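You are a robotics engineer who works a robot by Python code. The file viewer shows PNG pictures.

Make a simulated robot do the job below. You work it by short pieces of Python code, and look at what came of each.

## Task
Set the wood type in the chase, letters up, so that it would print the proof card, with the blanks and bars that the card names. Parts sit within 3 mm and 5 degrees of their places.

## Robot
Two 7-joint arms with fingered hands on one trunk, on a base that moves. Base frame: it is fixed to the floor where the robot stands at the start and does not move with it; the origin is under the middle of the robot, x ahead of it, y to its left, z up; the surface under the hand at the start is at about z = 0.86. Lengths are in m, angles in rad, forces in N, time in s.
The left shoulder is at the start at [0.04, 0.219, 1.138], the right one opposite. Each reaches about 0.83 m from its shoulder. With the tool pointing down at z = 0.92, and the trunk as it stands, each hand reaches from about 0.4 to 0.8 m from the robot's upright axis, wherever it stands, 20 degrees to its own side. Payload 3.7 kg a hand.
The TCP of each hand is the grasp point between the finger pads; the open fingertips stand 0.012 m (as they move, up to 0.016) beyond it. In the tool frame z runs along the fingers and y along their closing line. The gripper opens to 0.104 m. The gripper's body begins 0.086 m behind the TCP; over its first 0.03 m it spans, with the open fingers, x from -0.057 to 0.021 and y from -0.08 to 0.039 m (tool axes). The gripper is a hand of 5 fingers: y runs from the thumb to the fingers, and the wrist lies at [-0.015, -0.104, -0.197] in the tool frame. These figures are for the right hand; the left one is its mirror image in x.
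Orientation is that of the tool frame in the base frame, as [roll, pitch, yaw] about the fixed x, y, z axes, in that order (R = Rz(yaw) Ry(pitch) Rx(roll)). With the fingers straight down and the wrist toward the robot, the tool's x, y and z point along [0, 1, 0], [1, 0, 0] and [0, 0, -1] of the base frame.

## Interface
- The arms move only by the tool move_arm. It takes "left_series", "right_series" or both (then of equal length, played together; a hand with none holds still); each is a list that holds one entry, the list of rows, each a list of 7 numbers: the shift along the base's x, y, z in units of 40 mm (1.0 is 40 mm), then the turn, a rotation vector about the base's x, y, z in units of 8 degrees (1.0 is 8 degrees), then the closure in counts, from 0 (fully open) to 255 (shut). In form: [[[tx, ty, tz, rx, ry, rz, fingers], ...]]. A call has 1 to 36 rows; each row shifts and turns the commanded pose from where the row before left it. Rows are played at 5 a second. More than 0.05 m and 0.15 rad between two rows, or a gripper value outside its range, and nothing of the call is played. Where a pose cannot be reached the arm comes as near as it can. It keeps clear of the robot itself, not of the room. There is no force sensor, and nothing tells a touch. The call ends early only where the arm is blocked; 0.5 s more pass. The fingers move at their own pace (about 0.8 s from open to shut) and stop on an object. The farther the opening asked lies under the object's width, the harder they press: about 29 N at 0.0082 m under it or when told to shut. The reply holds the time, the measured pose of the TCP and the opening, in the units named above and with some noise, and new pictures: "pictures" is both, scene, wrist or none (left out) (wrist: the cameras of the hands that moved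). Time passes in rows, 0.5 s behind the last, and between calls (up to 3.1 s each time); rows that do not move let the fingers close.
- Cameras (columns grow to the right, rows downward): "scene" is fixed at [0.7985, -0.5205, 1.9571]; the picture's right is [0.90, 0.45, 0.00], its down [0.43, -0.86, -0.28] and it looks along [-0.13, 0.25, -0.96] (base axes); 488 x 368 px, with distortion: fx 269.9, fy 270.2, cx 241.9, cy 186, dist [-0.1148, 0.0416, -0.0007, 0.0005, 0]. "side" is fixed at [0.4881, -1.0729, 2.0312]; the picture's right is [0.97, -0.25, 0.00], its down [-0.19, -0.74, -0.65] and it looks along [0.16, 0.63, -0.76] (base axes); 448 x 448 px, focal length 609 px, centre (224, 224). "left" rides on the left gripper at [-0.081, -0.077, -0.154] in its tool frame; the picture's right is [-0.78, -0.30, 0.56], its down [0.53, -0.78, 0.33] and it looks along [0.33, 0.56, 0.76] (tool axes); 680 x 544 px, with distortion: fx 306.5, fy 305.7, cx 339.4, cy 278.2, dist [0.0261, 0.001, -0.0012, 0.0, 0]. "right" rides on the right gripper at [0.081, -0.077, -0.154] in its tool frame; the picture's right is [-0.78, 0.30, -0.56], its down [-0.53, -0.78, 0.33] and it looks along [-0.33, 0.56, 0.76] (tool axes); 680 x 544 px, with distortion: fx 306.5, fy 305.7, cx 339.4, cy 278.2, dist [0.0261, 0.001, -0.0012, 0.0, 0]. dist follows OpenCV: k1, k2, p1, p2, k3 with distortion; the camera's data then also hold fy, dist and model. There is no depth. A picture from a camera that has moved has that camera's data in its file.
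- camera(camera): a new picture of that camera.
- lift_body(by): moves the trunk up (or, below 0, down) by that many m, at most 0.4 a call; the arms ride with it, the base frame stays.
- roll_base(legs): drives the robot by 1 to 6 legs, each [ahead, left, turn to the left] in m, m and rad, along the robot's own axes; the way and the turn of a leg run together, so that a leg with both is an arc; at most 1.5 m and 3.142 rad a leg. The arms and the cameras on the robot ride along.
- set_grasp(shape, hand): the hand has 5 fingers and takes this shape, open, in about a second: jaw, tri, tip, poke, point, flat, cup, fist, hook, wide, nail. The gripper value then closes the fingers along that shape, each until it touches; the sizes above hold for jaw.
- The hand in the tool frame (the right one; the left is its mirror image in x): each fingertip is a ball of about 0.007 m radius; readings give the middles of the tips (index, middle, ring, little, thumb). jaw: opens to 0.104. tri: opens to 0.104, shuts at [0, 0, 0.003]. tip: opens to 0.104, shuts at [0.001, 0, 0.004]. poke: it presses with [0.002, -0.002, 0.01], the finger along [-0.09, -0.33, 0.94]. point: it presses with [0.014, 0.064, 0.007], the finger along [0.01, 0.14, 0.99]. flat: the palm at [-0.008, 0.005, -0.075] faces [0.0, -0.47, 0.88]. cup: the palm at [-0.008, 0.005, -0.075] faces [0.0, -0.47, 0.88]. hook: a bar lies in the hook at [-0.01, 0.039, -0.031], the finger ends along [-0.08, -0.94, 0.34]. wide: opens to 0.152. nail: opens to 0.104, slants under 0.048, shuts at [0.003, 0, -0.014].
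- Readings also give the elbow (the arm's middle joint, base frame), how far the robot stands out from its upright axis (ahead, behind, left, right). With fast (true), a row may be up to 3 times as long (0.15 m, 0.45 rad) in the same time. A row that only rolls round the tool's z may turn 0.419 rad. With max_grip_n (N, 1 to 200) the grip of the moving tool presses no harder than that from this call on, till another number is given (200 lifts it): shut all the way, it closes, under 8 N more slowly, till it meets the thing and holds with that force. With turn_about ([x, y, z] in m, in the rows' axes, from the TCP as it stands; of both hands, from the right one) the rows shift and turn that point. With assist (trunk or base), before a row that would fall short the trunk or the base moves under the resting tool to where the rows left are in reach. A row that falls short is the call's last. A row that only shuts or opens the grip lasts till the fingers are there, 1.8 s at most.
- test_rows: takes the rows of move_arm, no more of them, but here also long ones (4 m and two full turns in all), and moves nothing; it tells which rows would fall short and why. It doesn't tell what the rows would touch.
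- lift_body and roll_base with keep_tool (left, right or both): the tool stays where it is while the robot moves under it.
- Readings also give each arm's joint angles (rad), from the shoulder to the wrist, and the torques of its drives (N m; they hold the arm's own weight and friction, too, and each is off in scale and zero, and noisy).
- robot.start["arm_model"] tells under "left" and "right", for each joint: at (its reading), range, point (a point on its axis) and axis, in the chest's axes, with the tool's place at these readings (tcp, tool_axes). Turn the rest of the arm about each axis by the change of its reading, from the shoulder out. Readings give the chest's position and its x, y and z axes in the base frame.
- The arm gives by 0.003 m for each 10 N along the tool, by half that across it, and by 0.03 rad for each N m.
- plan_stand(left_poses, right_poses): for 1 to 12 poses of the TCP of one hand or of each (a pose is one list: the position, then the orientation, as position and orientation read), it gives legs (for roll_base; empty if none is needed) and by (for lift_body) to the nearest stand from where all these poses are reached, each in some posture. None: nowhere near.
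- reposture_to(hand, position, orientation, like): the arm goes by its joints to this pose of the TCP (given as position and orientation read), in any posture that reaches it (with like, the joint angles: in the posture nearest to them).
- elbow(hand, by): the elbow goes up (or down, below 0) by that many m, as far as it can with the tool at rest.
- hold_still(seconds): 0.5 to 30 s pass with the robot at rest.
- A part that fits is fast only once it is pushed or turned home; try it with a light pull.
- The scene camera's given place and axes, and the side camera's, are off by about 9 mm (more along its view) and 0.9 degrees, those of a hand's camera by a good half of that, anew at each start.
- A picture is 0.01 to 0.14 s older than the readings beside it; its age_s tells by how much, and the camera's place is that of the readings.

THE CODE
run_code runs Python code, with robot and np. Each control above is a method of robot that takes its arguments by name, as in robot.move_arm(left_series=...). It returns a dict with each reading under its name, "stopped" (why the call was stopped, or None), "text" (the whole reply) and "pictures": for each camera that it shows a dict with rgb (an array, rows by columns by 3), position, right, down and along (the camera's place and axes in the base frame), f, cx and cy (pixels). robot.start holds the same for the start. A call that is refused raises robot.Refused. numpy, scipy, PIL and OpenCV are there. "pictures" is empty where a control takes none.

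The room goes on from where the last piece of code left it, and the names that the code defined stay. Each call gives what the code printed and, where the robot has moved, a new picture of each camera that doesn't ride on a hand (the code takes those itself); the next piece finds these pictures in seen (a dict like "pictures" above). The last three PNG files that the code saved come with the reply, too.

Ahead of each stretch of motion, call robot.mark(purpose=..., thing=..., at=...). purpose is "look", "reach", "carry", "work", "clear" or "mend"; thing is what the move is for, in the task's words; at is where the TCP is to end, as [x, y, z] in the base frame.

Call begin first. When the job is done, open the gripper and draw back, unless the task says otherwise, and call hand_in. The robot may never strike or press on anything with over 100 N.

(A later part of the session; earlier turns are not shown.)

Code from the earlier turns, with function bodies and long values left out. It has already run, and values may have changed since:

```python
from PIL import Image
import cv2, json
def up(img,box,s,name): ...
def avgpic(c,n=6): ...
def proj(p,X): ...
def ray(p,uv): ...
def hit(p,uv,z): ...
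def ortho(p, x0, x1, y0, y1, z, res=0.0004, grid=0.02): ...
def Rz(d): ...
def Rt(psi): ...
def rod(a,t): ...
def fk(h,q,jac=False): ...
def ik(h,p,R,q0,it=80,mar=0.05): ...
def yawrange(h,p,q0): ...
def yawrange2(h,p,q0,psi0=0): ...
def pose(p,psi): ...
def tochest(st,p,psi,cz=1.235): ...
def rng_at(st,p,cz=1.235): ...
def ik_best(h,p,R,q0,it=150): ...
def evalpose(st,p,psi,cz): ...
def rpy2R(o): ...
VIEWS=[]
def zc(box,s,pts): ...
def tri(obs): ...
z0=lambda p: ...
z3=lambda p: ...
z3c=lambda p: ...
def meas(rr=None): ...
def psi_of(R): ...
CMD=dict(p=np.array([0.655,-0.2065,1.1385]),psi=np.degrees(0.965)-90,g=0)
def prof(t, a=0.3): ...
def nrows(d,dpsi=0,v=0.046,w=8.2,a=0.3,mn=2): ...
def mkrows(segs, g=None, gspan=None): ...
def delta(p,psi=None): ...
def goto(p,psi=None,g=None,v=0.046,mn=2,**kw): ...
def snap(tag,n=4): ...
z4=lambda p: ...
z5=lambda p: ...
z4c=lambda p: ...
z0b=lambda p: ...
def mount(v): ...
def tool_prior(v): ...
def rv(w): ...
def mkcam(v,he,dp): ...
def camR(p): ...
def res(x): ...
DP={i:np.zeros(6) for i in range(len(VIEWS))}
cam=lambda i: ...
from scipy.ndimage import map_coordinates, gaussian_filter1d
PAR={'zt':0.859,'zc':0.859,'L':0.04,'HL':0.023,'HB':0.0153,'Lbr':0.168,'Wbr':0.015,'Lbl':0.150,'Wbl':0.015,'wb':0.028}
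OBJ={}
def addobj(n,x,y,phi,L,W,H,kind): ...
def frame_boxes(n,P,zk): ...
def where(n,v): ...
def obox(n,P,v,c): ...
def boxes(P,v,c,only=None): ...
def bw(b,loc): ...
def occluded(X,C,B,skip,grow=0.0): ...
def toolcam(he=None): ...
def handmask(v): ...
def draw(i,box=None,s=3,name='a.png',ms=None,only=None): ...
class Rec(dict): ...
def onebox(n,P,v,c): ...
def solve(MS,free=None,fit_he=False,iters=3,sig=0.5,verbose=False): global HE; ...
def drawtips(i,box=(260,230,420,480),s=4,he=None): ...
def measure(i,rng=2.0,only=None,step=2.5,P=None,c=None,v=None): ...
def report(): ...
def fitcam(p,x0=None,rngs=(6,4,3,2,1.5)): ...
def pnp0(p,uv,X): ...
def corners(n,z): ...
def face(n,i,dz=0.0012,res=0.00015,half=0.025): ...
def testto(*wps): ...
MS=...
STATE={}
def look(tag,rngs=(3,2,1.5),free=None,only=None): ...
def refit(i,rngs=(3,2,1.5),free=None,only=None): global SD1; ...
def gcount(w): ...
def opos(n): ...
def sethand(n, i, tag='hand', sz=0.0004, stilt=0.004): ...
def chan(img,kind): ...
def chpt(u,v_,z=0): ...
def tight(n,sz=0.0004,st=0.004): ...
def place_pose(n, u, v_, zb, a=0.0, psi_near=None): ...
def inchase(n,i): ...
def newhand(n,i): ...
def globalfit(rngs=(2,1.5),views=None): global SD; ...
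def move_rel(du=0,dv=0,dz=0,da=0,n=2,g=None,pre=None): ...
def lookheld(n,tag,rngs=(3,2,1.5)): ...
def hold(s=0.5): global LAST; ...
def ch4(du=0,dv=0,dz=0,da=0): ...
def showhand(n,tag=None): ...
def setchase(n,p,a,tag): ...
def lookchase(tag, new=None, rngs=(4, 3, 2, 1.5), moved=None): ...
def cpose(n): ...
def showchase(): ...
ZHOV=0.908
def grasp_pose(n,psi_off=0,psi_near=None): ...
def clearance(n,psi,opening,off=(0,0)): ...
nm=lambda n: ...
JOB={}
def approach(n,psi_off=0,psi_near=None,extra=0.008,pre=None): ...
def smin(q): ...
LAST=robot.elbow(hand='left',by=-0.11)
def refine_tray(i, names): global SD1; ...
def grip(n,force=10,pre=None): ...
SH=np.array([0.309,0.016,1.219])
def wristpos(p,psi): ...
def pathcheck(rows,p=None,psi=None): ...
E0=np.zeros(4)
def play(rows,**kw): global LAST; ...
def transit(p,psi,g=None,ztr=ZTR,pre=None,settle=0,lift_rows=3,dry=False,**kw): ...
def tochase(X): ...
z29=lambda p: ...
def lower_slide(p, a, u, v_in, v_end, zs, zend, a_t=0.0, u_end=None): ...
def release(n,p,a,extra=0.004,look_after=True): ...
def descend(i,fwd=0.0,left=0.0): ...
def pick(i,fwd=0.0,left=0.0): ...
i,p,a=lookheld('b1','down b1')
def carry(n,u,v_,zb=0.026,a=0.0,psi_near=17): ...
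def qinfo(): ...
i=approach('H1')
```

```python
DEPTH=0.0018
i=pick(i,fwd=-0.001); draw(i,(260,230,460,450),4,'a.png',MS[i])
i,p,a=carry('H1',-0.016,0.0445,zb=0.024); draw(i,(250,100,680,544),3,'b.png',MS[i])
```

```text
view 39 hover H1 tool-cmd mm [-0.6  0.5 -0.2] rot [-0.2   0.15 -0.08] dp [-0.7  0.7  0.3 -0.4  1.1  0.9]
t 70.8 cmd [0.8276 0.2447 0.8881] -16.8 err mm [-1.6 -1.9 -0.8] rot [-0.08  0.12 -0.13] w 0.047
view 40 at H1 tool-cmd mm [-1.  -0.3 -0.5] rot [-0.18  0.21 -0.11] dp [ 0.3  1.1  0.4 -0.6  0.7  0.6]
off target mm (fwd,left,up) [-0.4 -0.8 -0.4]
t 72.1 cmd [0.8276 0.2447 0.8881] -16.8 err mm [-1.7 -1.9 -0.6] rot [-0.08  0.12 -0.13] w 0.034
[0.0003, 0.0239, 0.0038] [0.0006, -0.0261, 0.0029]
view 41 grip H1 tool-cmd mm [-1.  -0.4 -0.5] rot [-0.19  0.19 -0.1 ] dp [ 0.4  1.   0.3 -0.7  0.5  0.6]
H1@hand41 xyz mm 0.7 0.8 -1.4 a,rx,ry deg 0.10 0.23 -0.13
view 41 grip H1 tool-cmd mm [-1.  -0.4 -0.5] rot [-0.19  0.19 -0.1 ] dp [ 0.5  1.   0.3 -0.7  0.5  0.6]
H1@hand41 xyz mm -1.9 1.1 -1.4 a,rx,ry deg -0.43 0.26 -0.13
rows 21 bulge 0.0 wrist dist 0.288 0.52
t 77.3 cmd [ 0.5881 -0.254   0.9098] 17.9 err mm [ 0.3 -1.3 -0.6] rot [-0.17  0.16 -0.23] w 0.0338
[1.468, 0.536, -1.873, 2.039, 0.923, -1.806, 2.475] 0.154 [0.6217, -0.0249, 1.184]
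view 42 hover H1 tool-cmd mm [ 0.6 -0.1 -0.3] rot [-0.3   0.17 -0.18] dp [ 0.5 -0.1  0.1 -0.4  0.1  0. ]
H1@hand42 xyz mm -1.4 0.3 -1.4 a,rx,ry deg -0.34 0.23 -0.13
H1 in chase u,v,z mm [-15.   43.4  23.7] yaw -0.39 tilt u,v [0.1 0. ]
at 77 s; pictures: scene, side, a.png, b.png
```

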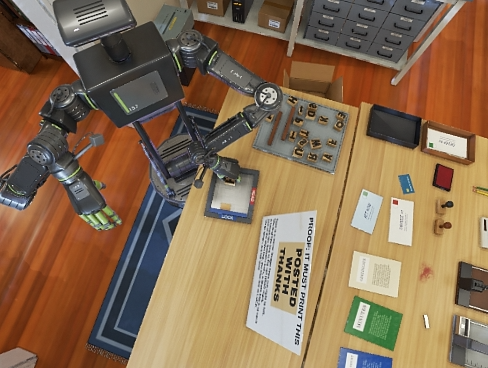

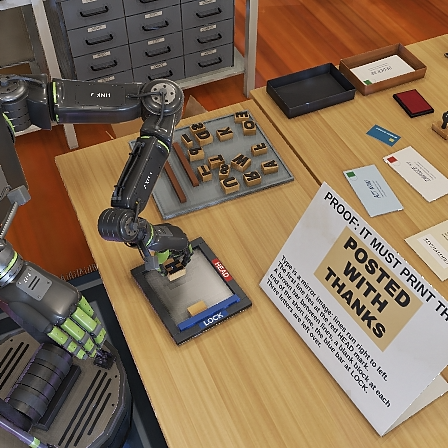

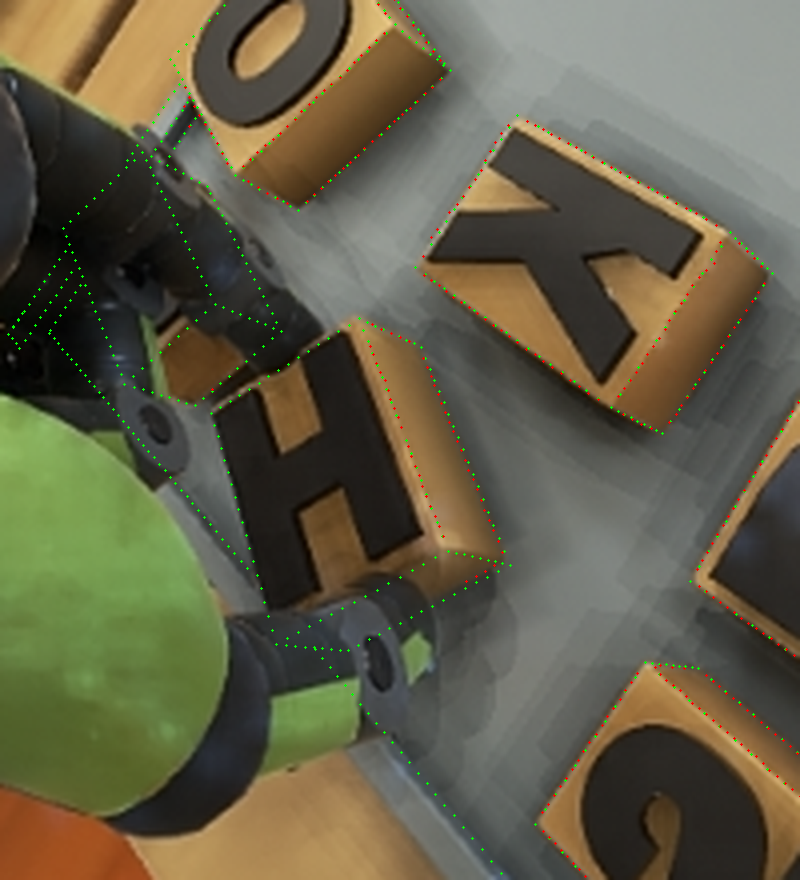

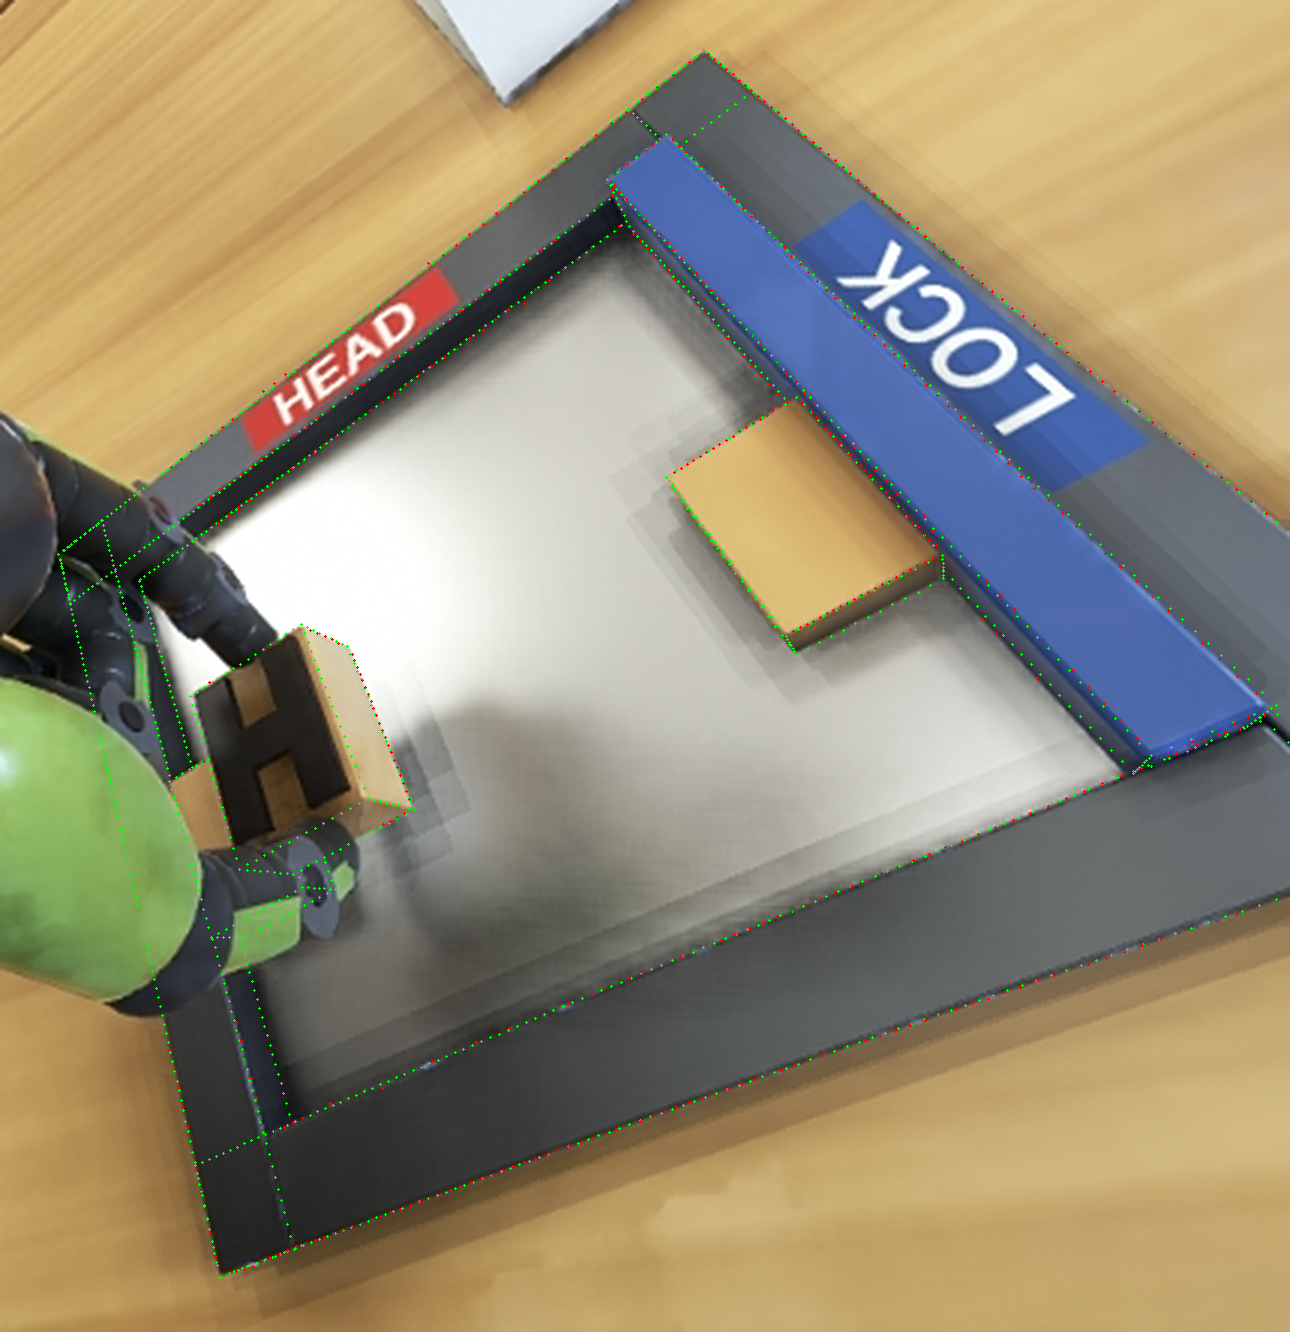

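```python
WL=PAR['ch.W']/2
vH=WL-PAR['wb']-PAR['wH']/2
lower_slide(p,a,-0.016,0.0445,vH+0.0008,0.0025,0.0003)
i,p,a=lookheld('H1','down H1'); print(vH); draw(i,(260,230,460,450),4,'a.png',MS[i])
```

```text
t 79.4 cmd [ 0.585  -0.2476  0.8864] 18.3 err mm [-0.9 -0.2 -0.5] rot [-0.21  0.09 -0.17] w 0.0357
view 43 down H1 tool-cmd mm [ 0.3 -0.2  0.6] rot [-0.3   0.13 -0.21] dp [0.5 0.2 0.8 0.1 0.6 0.1]
H1@hand43 xyz mm -1.8 -0.9 -1.4 a,rx,ry deg 1.98 0.23 -0.13
H1 in chase u,v,z mm [-16.7  49.1   1.2] yaw 2.29 tilt u,v [0.1 0. ]
0.04963573125531351
at 79 s; pictures: scene, side, a.png
```

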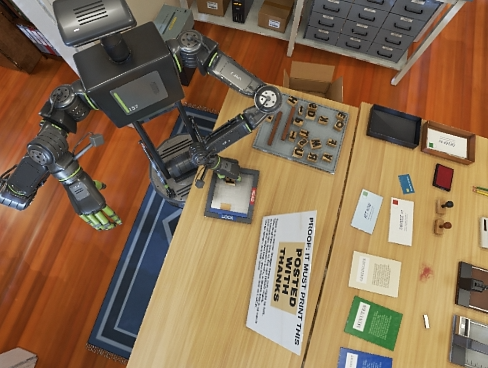

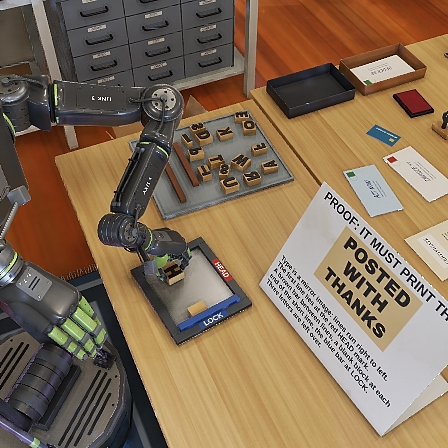

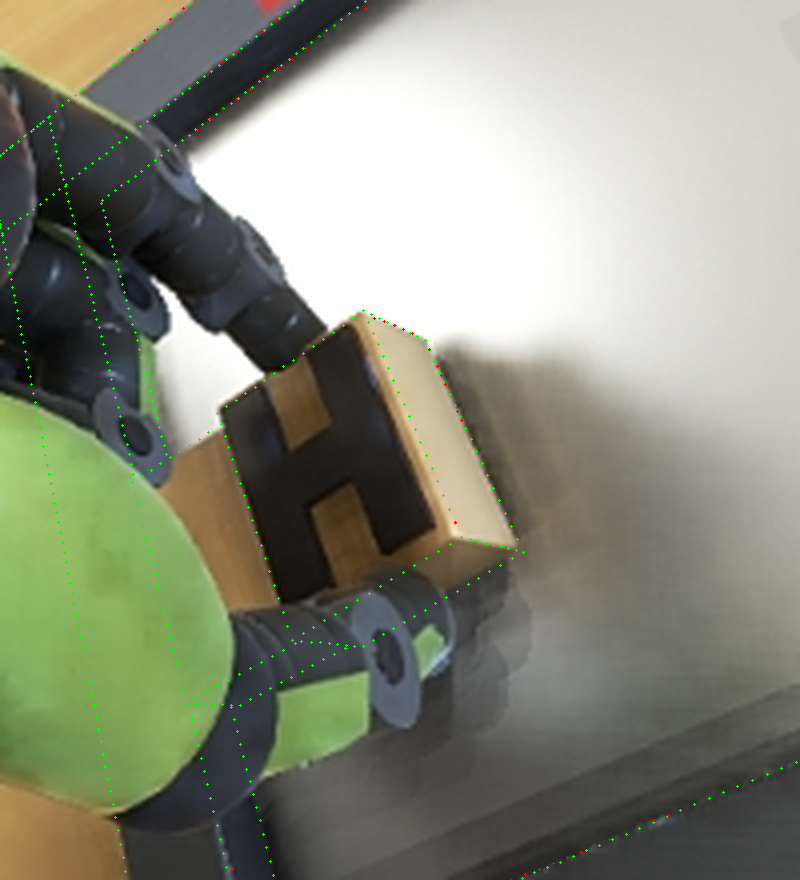

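```python
GLY={}; GH=0.0014
def learn(n,i):
    v=VIEWS[i]; c=cam(i); b=obox(n,PAR,v,c); res=0.0001; L,W,H=b[2]
    us=np.arange(-L/2,L/2,res); vs=np.arange(-W/2,W/2,res); U,V_=np.meshgrid(us,vs,indexing='ij')
    X=b[0]+np.stack([U,V_,np.full_like(U,H)],-1)@b[1].T; uv=proj(c,X).astype(np.float32)
    f=v['rgb'].astype(np.float32); ch=cv2.remap(f[...,0]-0.5*f[...,2],uv[...,0],uv[...,1],cv2.INTER_CUBIC); ch=cv2.GaussianBlur(ch,(0,0),2.5)
    thr,_=cv2.threshold(np.clip(ch,0,255).astype(np.uint8),0,255,cv2.THRESH_OTSU)
    m=(ch<thr).astype(np.uint8); cs,_=cv2.findContours(m,cv2.RETR_LIST,cv2.CHAIN_APPROX_NONE)
    gu=cv2.Sobel(cv2.GaussianBlur(ch,(0,0),3),cv2.CV_32F,0,1); gv=cv2.Sobel(cv2.GaussianBlur(ch,(0,0),3),cv2.CV_32F,1,0)
    M=handmask(v); Cl=b[1].T@(c['position']-b[0]); out=[]
    for cc in cs:
        cc=cc[:,0,:]
        if len(cc)<60: continue
        for k in range(0,len(cc),12):
            j,i_=cc[k]; nrm=lambda q:(lambda g:g/np.linalg.norm(g))(np.array([gu[q[1],q[0]],gv[q[1],q[0]]])+1e-9)
            nn=nrm(cc[k])
            if min(i_,j,len(us)-1-i_,len(vs)-1-j)<9 or nrm(cc[(k+9)%len(cc)])@nrm(cc[k-9])<0.8: continue
            q=uv[i_,j]
            if not(3<q[0]<676 and 3<q[1]<540) or M[int(q[1]),int(q[0])]: continue
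            p=np.array([us[i_],vs[j]])+nn*res/2; w=(Cl[:2]-p)/(Cl[2]-H)
            if nn@w<0: p=p+w*GH
            out.append(np.r_[p,nn])
    GLY[n]=np.array(out); return GLY[n]
_measure=measure
def measure(i,rng=2.0,only=None,step=2.5,P=None,c=None,v=None):
    out=_measure(i,rng,only,step,P,c,v)
    if v is not None: return out
    v=VIEWS[i]; c=cam(i); M=handmask(v); B=boxes(PAR,v,c); C=c['position']; ts=np.arange(-rng-2,rng+2.01,0.25)
    if 'g' not in v['ch_']: f=v['rgb'].astype(np.float32); v['ch_']['g']=f[...,0]-0.5*f[...,2]
    for n,g in GLY.items():
        if n not in B or where(n,v)=='tray' or (only is not None and n not in only): continue
        b=B[n]; L,W,H=b[2]; Cl=b[1].T@(C-b[0])
        if np.linalg.norm(Cl)>0.33: continue
        w=(Cl[:2]-g[:,:2])/(Cl[2]-H); top=(g[:,2:]*w).sum(1)<0
        loc=np.c_[g[:,0]/L,g[:,1]/W,1+top*GH/H]; X=bw(b,loc)
        if ((X-C)@c['along']).min()<0.03: continue
        app=g[:,:2]-top[:,None]*w*GH; mar=0.9*np.linalg.norm(Cl)/306
        edge=(np.abs(app[:,0])>L/2-mar)|(np.abs(app[:,1])>W/2-mar)
        uv=proj(c,X); tg=proj(c,X+np.c_[-g[:,3],g[:,2],0*g[:,0]]@b[1].T*0.001)-uv; tg/=np.linalg.norm(tg,axis=1,keepdims=True)
        nr=np.c_[-tg[:,1],tg[:,0]]; nr*=np.sign(((proj(c,X+np.c_[g[:,2:],0*g[:,0]]@b[1].T*0.001)-uv)*nr).sum(1))[:,None]
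        ok=~edge&(uv[:,0]>5)&(uv[:,0]<674)&(uv[:,1]>5)&(uv[:,1]<538)
        ok[ok]&=M[uv[ok,1].round().astype(int),uv[ok,0].round().astype(int)]==0
        ok&=~occluded(X+[0,0,0.0002],C,B,n,0.0002)
        if not ok.any(): continue
        loc,uv,nr,tg=loc[ok],uv[ok],nr[ok],tg[ok]
        S=uv[:,None,None,:]+ts[None,:,None,None]*nr[:,None,None,:]+np.array([-.7,0,.7])[None,None,:,None]*tg[:,None,None,:]
        G=gaussian_filter1d(map_coordinates(v['ch_']['g'],[S[...,1],S[...,0]],order=1,mode='nearest').mean(2),2.0,axis=1,order=1)*4
        pk=(G[:,1:-1]>=G[:,:-2])&(G[:,1:-1]>G[:,2:])&(np.abs(ts[1:-1])<=rng); sc=np.where(pk,(G*np.exp(-0.5*(ts/(rng*0.9))**2))[:,1:-1],-1)
        j=sc.argmax(1)+1; ar=np.arange(len(j)); good=(sc.max(1)>0)&(G[ar,j]>12)
        den=G[ar,j-1]-2*G[ar,j]+G[ar,j+1]; off=ts[j]+0.125*(G[ar,j-1]-G[ar,j+1])/np.where(np.abs(den)<1e-6,-1e-6,den)
        new=(loc[good],(uv+off[:,None]*nr)[good],np.c_[nr,np.ones(len(nr)),np.full(len(nr),2)][good])
        if good.any(): out[n]=tuple(np.vstack([a_,b_]) for a_,b_ in zip(out[n],new)) if n in out else new
    return out
def showgly(names,name='c.png'):
    ims=[]
    for n in names:
        g=GLY[n]; im=np.full((440,440,3),255,np.uint8); W=PAR[OBJ[n]['W']]
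        cv2.rectangle(im,(int(220-W*5000),20),(int(220+W*5000),420),(0,160,0),1)
        for q in g: cv2.circle(im,(int(220-q[1]*1e4),int(220-q[0]*1e4)),2,(0,0,0),-1)
        ims.append(im); print(n,'bbox u %.2f %.2f v %.2f %.2f'%(g[:,0].min()*1e3,g[:,0].max()*1e3,g[:,1].min()*1e3,g[:,1].max()*1e3),'W/2 %.2f'%(W*500))
    Image.fromarray(np.hstack(ims)).save(name)
for GH in (0.001,0.0014,0.002):
    print('GH',GH); learn('H1',39); learn('K',39); learn('T1',6); learn('W',5); showgly(['H1','K','T1','W'])
GH=0.0014
learn('H1',39); learn('K',39); learn('T1',6); learn('W',5); showgly(['H1','K','T1','W'])
for j in(41,42,43):
    refit(j,(3,2,1.5),free=lambda k:k.startswith('H1@hand')); showhand('H1','hand%d'%j)
p,a=inchase('H1',43); draw(43,(290,280,420,400),8,'a.png',MS[43])
```

```text
GH 0.001
H1 bbox u -17.43 18.35 v -13.92 13.66 W/2 16.07
K bbox u -17.43 18.46 v -12.48 12.12 W/2 14.43
T1 bbox u -17.73 17.91 v -11.35 11.20 W/2 12.85
W bbox u -17.65 17.57 v -17.45 17.74 W/2 19.70
GH 0.0014
H1 bbox u -17.43 18.14 v -13.92 13.44 W/2 16.07
K bbox u -17.43 18.22 v -12.45 12.12 W/2 14.43
T1 bbox u -17.73 17.80 v -11.35 11.20 W/2 12.85
W bbox u -17.62 17.57 v -17.45 17.42 W/2 19.70
GH 0.002
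H1 bbox u -17.43 17.82 v -13.92 13.10 W/2 16.07
K bbox u -17.43 17.85 v -12.39 12.12 W/2 14.43
T1 bbox u -17.73 17.64 v -11.35 11.20 W/2 12.85
W bbox u -17.57 17.57 v -17.45 16.93 W/2 19.70
H1 bbox u -17.43 18.14 v -13.92 13.44 W/2 16.07
K bbox u -17.43 18.22 v -12.45 12.12 W/2 14.43
T1 bbox u -17.73 17.80 v -11.35 11.20 W/2 12.85
W bbox u -17.62 17.57 v -17.45 17.42 W/2 19.70
view 41 grip H1 tool-cmd mm [-1.  -0.4 -0.5] rot [-0.19  0.19 -0.1 ] dp [ 0.5  1.   0.3 -0.7  0.5  0.6]
H1@hand41 xyz mm -0.8 1.3 -1.4 a,rx,ry deg 0.06 0.29 -0.12
view 42 hover H1 tool-cmd mm [ 0.6 -0.1 -0.3] rot [-0.3   0.17 -0.18] dp [ 0.5 -0.1  0.1 -0.4  0.1  0. ]
H1@hand42 xyz mm -0.6 0.3 -1.4 a,rx,ry deg -1.30 0.24 -0.13
view 43 down H1 tool-cmd mm [ 0.3 -0.2  0.6] rot [-0.29  0.13 -0.21] dp [0.5 0.2 0.8 0.1 0.7 0.1]
H1@hand43 xyz mm -0.8 -0.5 -1.4 a,rx,ry deg 1.72 0.25 -0.12
H1 in chase u,v,z mm [-15.7  49.6   1.2] yaw 2.04 tilt u,v [ 0.1 -0. ]
at 79 s; pictures: c.png, a.png
```

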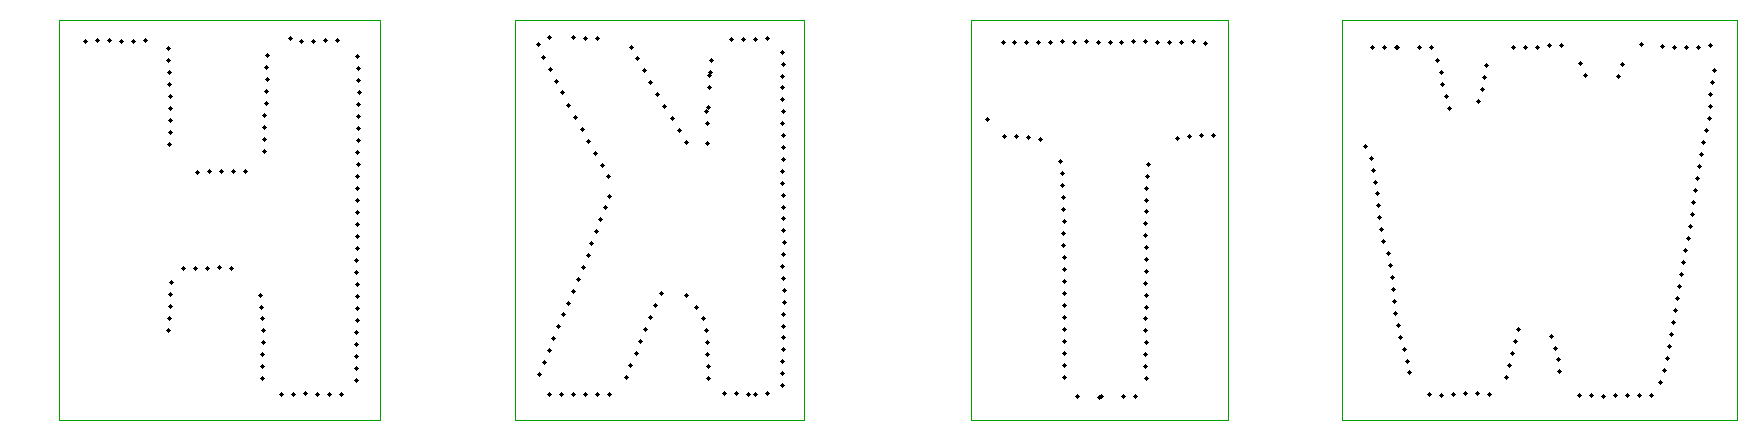

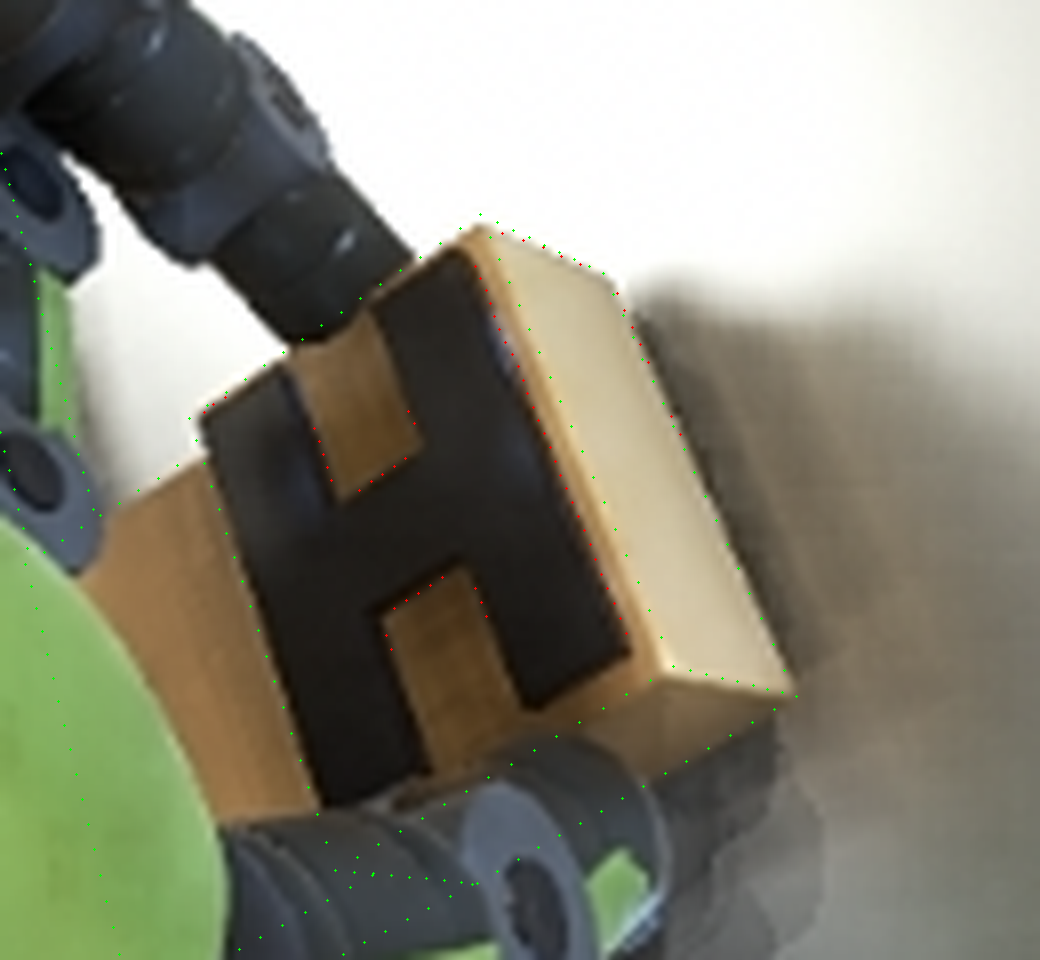

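```python
def handmask(v):
    m=np.zeros((544,680),np.uint8)
    cv2.fillPoly(m,[np.array([(0,378),(70,332),(150,280),(210,232),(262,232),(295,250),(302,290),(310,335),(305,355),(322,395),(325,440),(285,450),(220,420),(195,480),(135,544),(0,544)])],1)
    tp=proj(toolcam(),v['tips']+[0,0,0.002])
    ti=tuple(int(a) for a in tp[0]); tt=tuple(int(a) for a in tp[4])
    cv2.line(m,(285,268),ti,1,26); cv2.circle(m,tt,17,1,-1); cv2.line(m,(300,tt[1]+26),(tt[0]-6,tt[1]+12),1,38)
    if v['tips'][1][2]>-0.02: cv2.circle(m,(295,285),28,1,-1)
    return m
play(mkrows([(ch4(0,-0.0005,-0.0006,-1.0),0,2)]))
i=release('H1',p,0.5); im=VIEWS[i]['rgb'].copy(); im[handmask(VIEWS[i])>0,0]=255; up(im,(220,220,480,480),4,'a.png')
i=approach('W'); qinfo(); refine_tray(i,['W','A','R','F','S2']); clearance('W',JOB['psi'],0.048); draw(i,(250,100,680,544),3,'b.png',MS[i])
```

```text
t 79.9 cmd [ 0.5852 -0.2481  0.8858] 17.3 err mm [-1.2 -0.2 -0.7] rot [-0.21  0.09  0.2 ] w 0.0355
t 81.2 cmd [ 0.5852 -0.2481  0.8858] 17.3 err mm [-1.   0.3 -1. ] rot [-0.23  0.15  0.2 ] w 0.0436
view 44 rel H1 tool-cmd mm [ 0.1  0.6 -0.3] rot [-0.24  0.2   0.27] dp [0.5 0.3 0.6 0.3 0.2 0.8]
  blue u -0.7 v -85.6 a -90.0  sd 0.22 0.07 0.1
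  b2   u -16.0 v 77.8 a 0.2  sd 0.94 5.00 5.7
  b1   u -16.4 v -63.6 a 0.0  sd 0.11 0.10 0.4
  H1   u -16.0 v 49.7 a 0.5  sd 0.15 0.14 0.4
finger clearance (index, thumb): ['S2 5.0', 'F 13.6']
rows 31 bulge 0.0 wrist dist 0.294 0.636
left hand would fall short: row 26, 27, 28, 30 (row 26: joint 4 at its end (1 is at the shoulder); short by 0.006 m and 0.035 rad; no clear posture reaches the last pose from here; it does with the base 0.071 m ahead and 0.071 to the left; it does with the tool turned by [0.314, -0.419, 0.0] rad about the base axes; with assist the robot looks for a place from which the rows are in reach)
left fingertips at the last pose, as now bent (base frame): [[0.811, 0.051, 0.903], [0.842, 0.064, 0.956], [0.855, 0.054, 0.965], [0.862, 0.045, 0.971], [0.857, 0.087, 0.904]]
Traceback (most recent call last):
  File "code52", line 12, in <module>
    i=approach('W'); qinfo(); refine_tray(i,['W','A','R','F','S2']); clearance('W',JOB['psi'],0.048); draw(i,(250,100,680,544),3,'b.png',MS[i])
  File "code31", line 37, in approach
    transit(np.r_[p[:2],ZHOV],psi,gcount(w+extra),pre=pre)
    ~~~~~~~^^^^^^^^^^^^^^^^^^^^^^^^^^^^^^^^^^^^^^^^^^^^^^^
  File "code41", line 35, in transit
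    if 'every row is in reach' not in t['text']: print(t['text']); raise RuntimeError('reach')
                                                                   ^^^^^^^^^^^^^^^^^^^^^^^^^^^
RuntimeError: reach
at 81 s; pictures: scene, side, a.png
```

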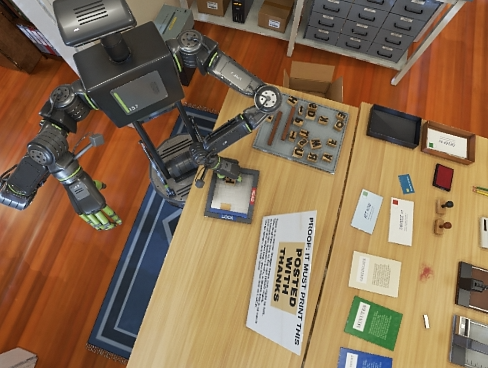

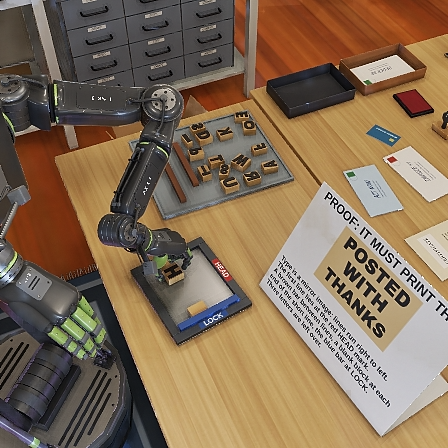

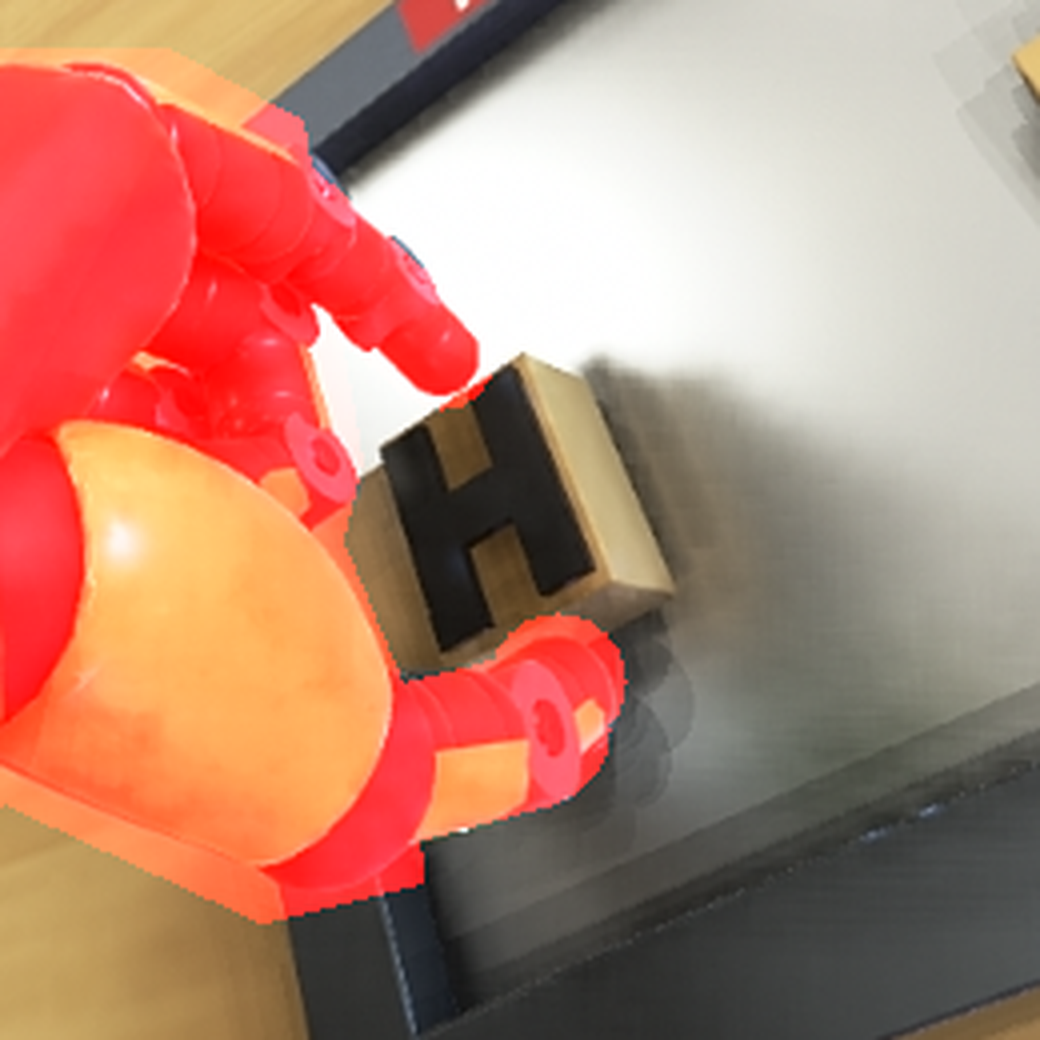

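```python
for off in(270,90):
    p,psi=grasp_pose('W',off); print(psi,np.linalg.norm(wristpos(p,psi)-SH)); clearance('W',psi,0.048)
p,psi=grasp_pose('W',270); pw=chpt(-0.016,-0.028,0.05)
testto((CMD['p']+[0,0,0.046],CMD['psi']),([0.72,-0.09,0.932],60),(np.r_[p[:2],0.932],psi),(p,psi),(np.r_[p[:2],0.932],psi),([0.72,-0.12,0.932],25),(pw,-72.2),(pw-[0,0,0.025],-72.2))
try: rows=transit(np.r_[p[:2],ZHOV],psi,gcount(0.048),dry=True)
except RuntimeError as e: print(e)
```

```text
127.81708530791258 0.5939101715988863
finger clearance (index, thumb): ['T1 18.0', 'R 16.5']
-52.18291469208742 0.5134433440190835
finger clearance (index, thumb): ['R 16.5', 'T1 18.0']
every row is in reach
left fingertips at the last pose, as now bent (base frame): [[0.617, -0.351, 0.885], [0.615, -0.317, 0.938], [0.629, -0.308, 0.947], [0.64, -0.305, 0.953], [0.599, -0.294, 0.886]]
rows 22 bulge 0.0 wrist dist 0.342 0.59
at 81 s; pictures: scene, side
```

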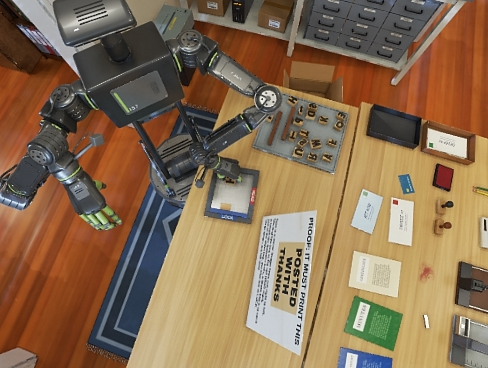

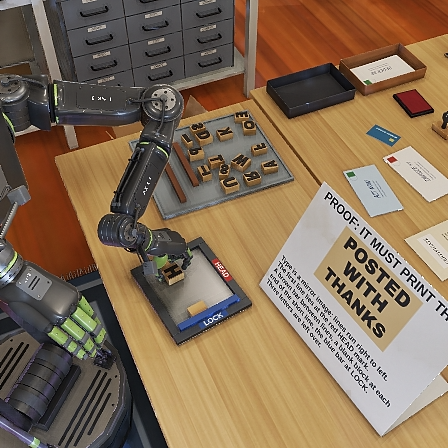

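```python
cTL=tri([(cam(3),np.array([225,198.])),(cam(4),np.array([185,37.]))])[0]; cBL=tri([(cam(3),np.array([421,273.])),(cam(4),np.array([433,138.]))])[0]; cBK=hit(cam(4),[(322,199)],0.862)[0]; cBR=hit(cam(3),[(459,59)],0.862)[0]
print(cTL,cBL,cBK,cBR)
ex=(cBR-cBL); CARD=np.array([cBL+s_*ex+t_*(cTL-cBL) for s_ in np.linspace(0,1,25) for t_ in np.linspace(0,1,15)]+[cBK+s_*ex+t_*(cTL-cBK) for s_ in np.linspace(0,1,25) for t_ in np.linspace(0,1,15)])
HP=np.array([[-0.087,-0.076,-0.158],[0.015,-0.104,-0.197],[0,0.06,0],[0,-0.06,0],[0.0,0.06,-0.07],[0.04,0.04,-0.08],[0.02,-0.03,-0.12]]); HR=np.array([0.035,0.06,0.01,0.01,0.015,0.02,0.05])
def cardclear(rows):
    p=CMD['p'].copy(); psi=CMD['psi']; m=9
    for r_ in rows:
        p=p+np.array(r_[:3])*0.04; psi+=r_[5]*8; X=p+HP@Rt(psi).T
        m=min(m,(np.linalg.norm(X[:,None]-CARD[None],axis=2).min(1)-HR).min())
    return m
_play=play
def play(rows,**kw):
    m=cardclear(rows); assert m>0.02,m
    return _play(rows,**kw)
print(cardclear(rows))
DEPTH=0.003
i=approach('W',psi_off=270); qinfo(); refine_tray(i,['W','A','R','F','S2']); draw(i,(250,100,680,544),3,'b.png',MS[i])
```

```text
[ 0.91738368 -0.27399749  1.12257093] [ 0.77170265 -0.32012744  0.86486945] [ 0.954496   -0.26225697  0.862     ] [ 0.90357609 -0.7255141   0.862     ]
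0.11701241836536941
finger clearance (index, thumb): ['T1 18.2', 'R 16.8']
rows 22 bulge 0.0 wrist dist 0.342 0.59
t 86.7 cmd [0.8344 0.0696 0.908 ] 127.8 err mm [-2.7 -0.7  0.4] rot [-0.37 -0.14 -0.2 ] w 0.0468
view 45 hover W tool-cmd mm [-3.4  0.6  0.3] rot [-0.21 -0.08 -0.09] dp [ 0.4  0.6 -0.5  1.4  1.1  1.1]
[1.398, 0.874, -1.726, 0.726, 1.429, -1.871, 2.672] 0.058 [0.6159, 0.0836, 1.1789]
view 45 hover W tool-cmd mm [-3.4  0.6  0.4] rot [-0.22 -0.09 -0.09] dp [ 0.3  0.6 -0.5  1.2  1.   1. ]
at 87 s; pictures: scene, side, b.png
```

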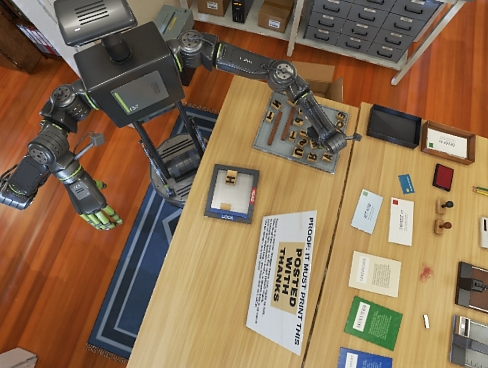

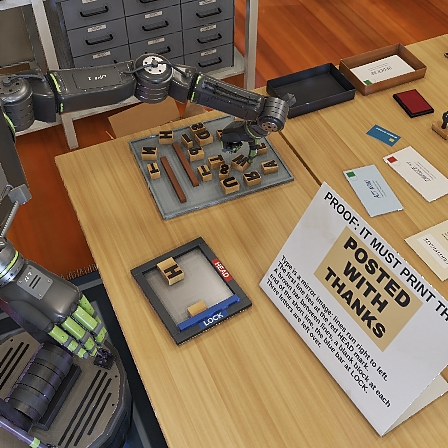

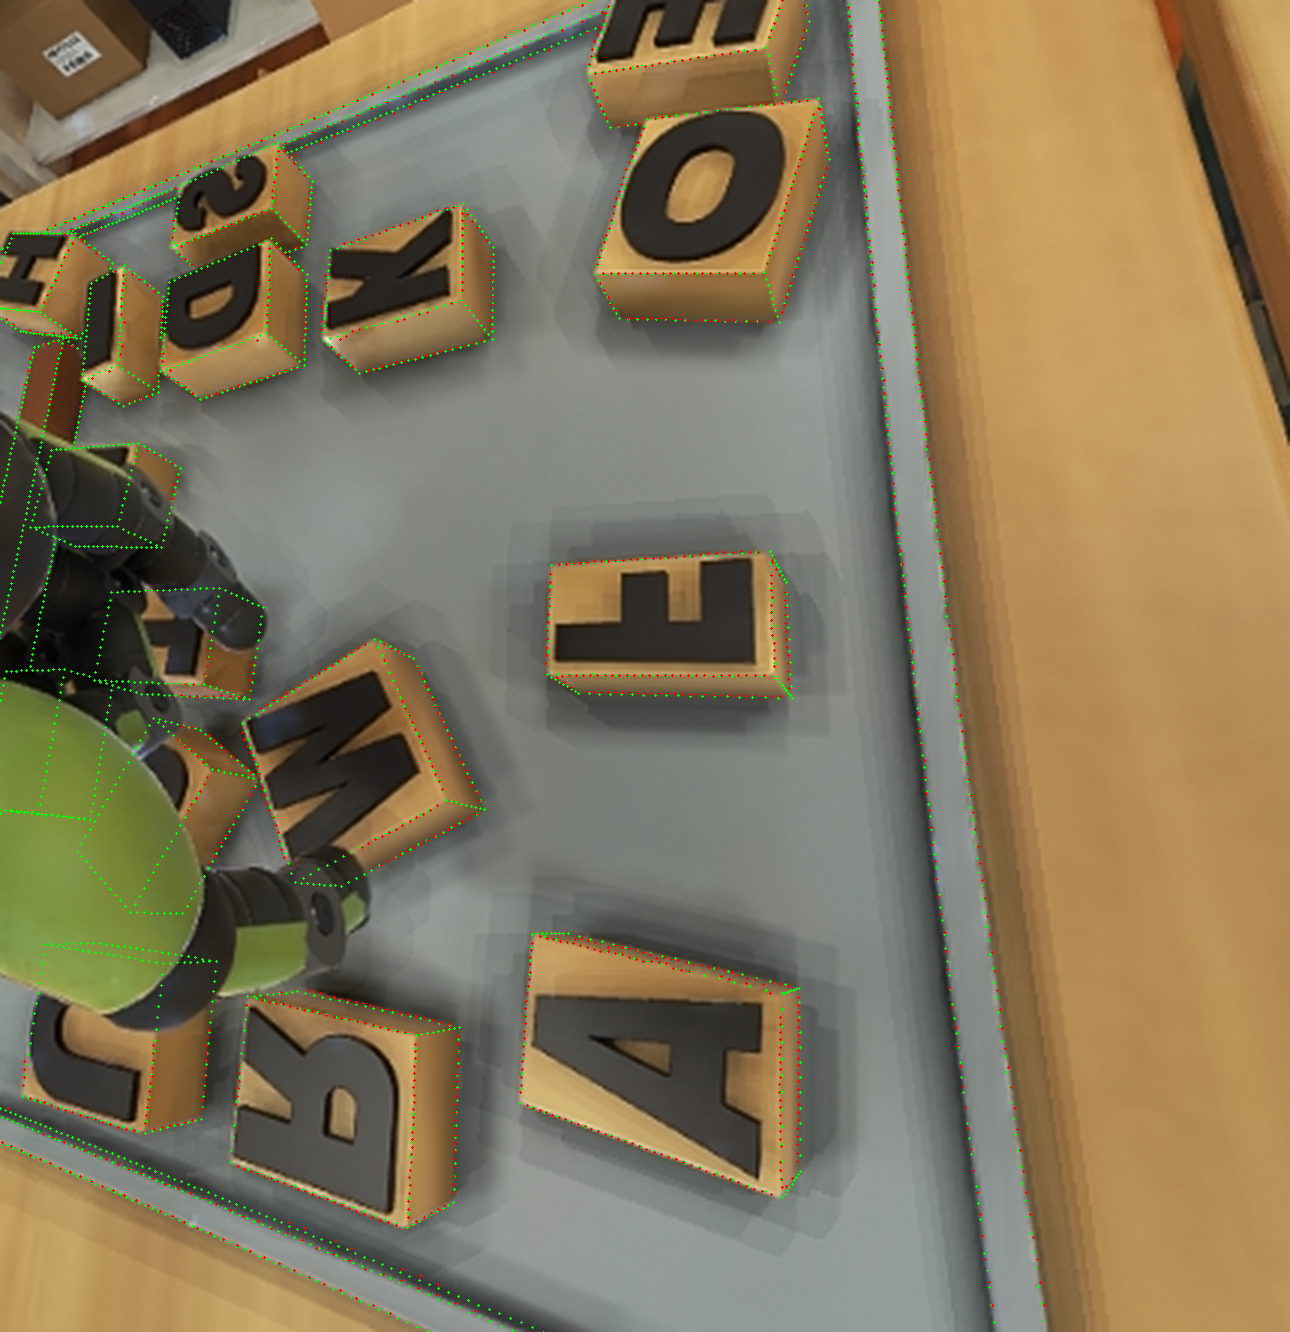

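```python
SKIP={2,11,12,14,15,16,24}
good=lambda: [j for j in range(len(VIEWS)) if not VIEWS[j].get('bad') and j not in SKIP]
globalfit(rngs=(1.5,),views=good())
learn('A',45); learn('O',45); learn('W',45); g1=GLY['W']; learn('W',40); GLY['W']=np.vstack([g1,GLY['W']]); showgly(['A','O','W'])
i=pick(45); draw(i,(260,230,460,450),4,'a.png',MS[i])
vW=cpose('b1')[1]+PAR['wb']/2+PAR['wW']/2; print('vW',vW)
i,p,a=carry('W',-0.016,vW+0.004,zb=0.026,psi_near=-72); draw(i,(250,100,680,544),3,'b.png',MS[i])
```

```text
n 31658 med|r| 0.154
HE [ -6.8   2.9  -5.   -3.1   8.2 -14.1] [0.2 0.2 0.2 0.3 0.3 0.4]
zt=866.36(0.28) zc=864.40(0.29) L=39.87(0.03) HL=19.86(0.05) HB=14.27(0.06) Lbr=169.50(0.29) Wbr=15.48(0.03) Lbl=150.97(0.09) Wbl=15.12(0.03) wb=27.85(0.06) wE=23.23(0.42) wO=34.60(0.14) wF=22.77(0.12) wA=27.47(0.10) wH=32.19(0.14) wK=28.99(0.08) wW=39.64(0.13) wR=30.52(0.11) wS=24.86(0.04) wD=33.05(0.05) wT=25.64(0.06) wU=33.55(0.17) wI=15.88(0.03) wP=26.85(0.06) wN=31.25(0.56) ch.x=614.81(0.16) ch.y=-291.04(0.16) ch.a=309.64(0.46) ch.L=153.04(0.09) ch.W=186.95(0.11) ch.t=19.88(0.02) ch.H=11.23(0.10) tr.x=755.15(0.16) tr.y=112.37(0.17) tr.a=139.99(0.50) tr.L=358.55(0.18) tr.W=298.63(0.19) tr.t=5.53(0.03) tr.H=4.27(0.06) Hbl=19.30(0.10)
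A bbox u -17.39 18.13 v -11.58 11.70 W/2 13.73
O bbox u -17.84 17.21 v -15.77 15.15 W/2 17.30
W bbox u -17.91 18.20 v -18.06 18.88 W/2 19.82
view 45 hover W tool-cmd mm [-3.4  0.2  0.4] rot [-0.24 -0.11 -0.1 ] dp [ 0.3  0.2 -0.5  0.8  0.6  0.9]
t 87.9 cmd [0.8359 0.0692 0.889 ] 127.9 err mm [-1.9  1.2  1. ] rot [-0.44 -0.05 -0.33] w 0.0468
view 46 at W tool-cmd mm [-1.4  2.   0.4] rot [-0.29 -0.06 -0.24] dp [ 0.3 -0.2 -0.7  1.  -0.   0.6]
off target mm (fwd,left,up) [ 1.4 -1.2  0.2]
t 89.2 cmd [0.8359 0.0692 0.889 ] 127.9 err mm [-1.8  1.1  1. ] rot [-0.44 -0.05 -0.33] w 0.0381
[-0.0004, 0.0252, 0.0041] [-0.0005, -0.0258, 0.0028]
view 47 grip W tool-cmd mm [-1.3  1.9  0.4] rot [-0.3  -0.08 -0.24] dp [ 0.3 -0.2 -0.7  0.8 -0.1  0.6]
W@hand47 xyz mm -1.9 1.3 -3.2 a,rx,ry deg 90.24 -0.12 -0.28
view 47 grip W tool-cmd mm [-1.3  1.9  0.4] rot [-0.3  -0.08 -0.24] dp [ 0.3 -0.2 -0.7  0.8 -0.1  0.6]
W@hand47 xyz mm 0.2 1.0 -3.0 a,rx,ry deg 89.51 -0.10 -0.32
vW -0.029806215622466173
rows 38 bulge 0.0 wrist dist 0.336 0.594
t 97.7 cmd [ 0.6064 -0.3204  0.9226] -72.1 err mm [-2.5 -1.7 -0.7] rot [ 0.33  0.41 -0.07] w 0.0348
t 98.6 cmd [ 0.6064 -0.3205  0.9132] -72.1 err mm [-0.6 -0.1  0.2] rot [ 0.33  0.41 -0.01] w 0.035
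[1.637, 0.77, -2.033, 1.941, 0.948, -0.661, 0.859] 0.073 [0.625, 0.0523, 1.2252]
view 48 hover W tool-cmd mm [-1.5  0.3  0.3] rot [ 0.36  0.4  -0.  ] dp [ 0.2  0.5  0.1  0.   0.1 -0.6]
W@hand48 xyz mm 0.3 0.5 -3.1 a,rx,ry deg 92.42 -0.12 -0.30
W in chase u,v,z mm [-18.  -24.9  26.2] yaw 2.57 tilt u,v [ 0.4 -0.2]
at 99 s; pictures: scene, side, c.png, a.png, b.png
```

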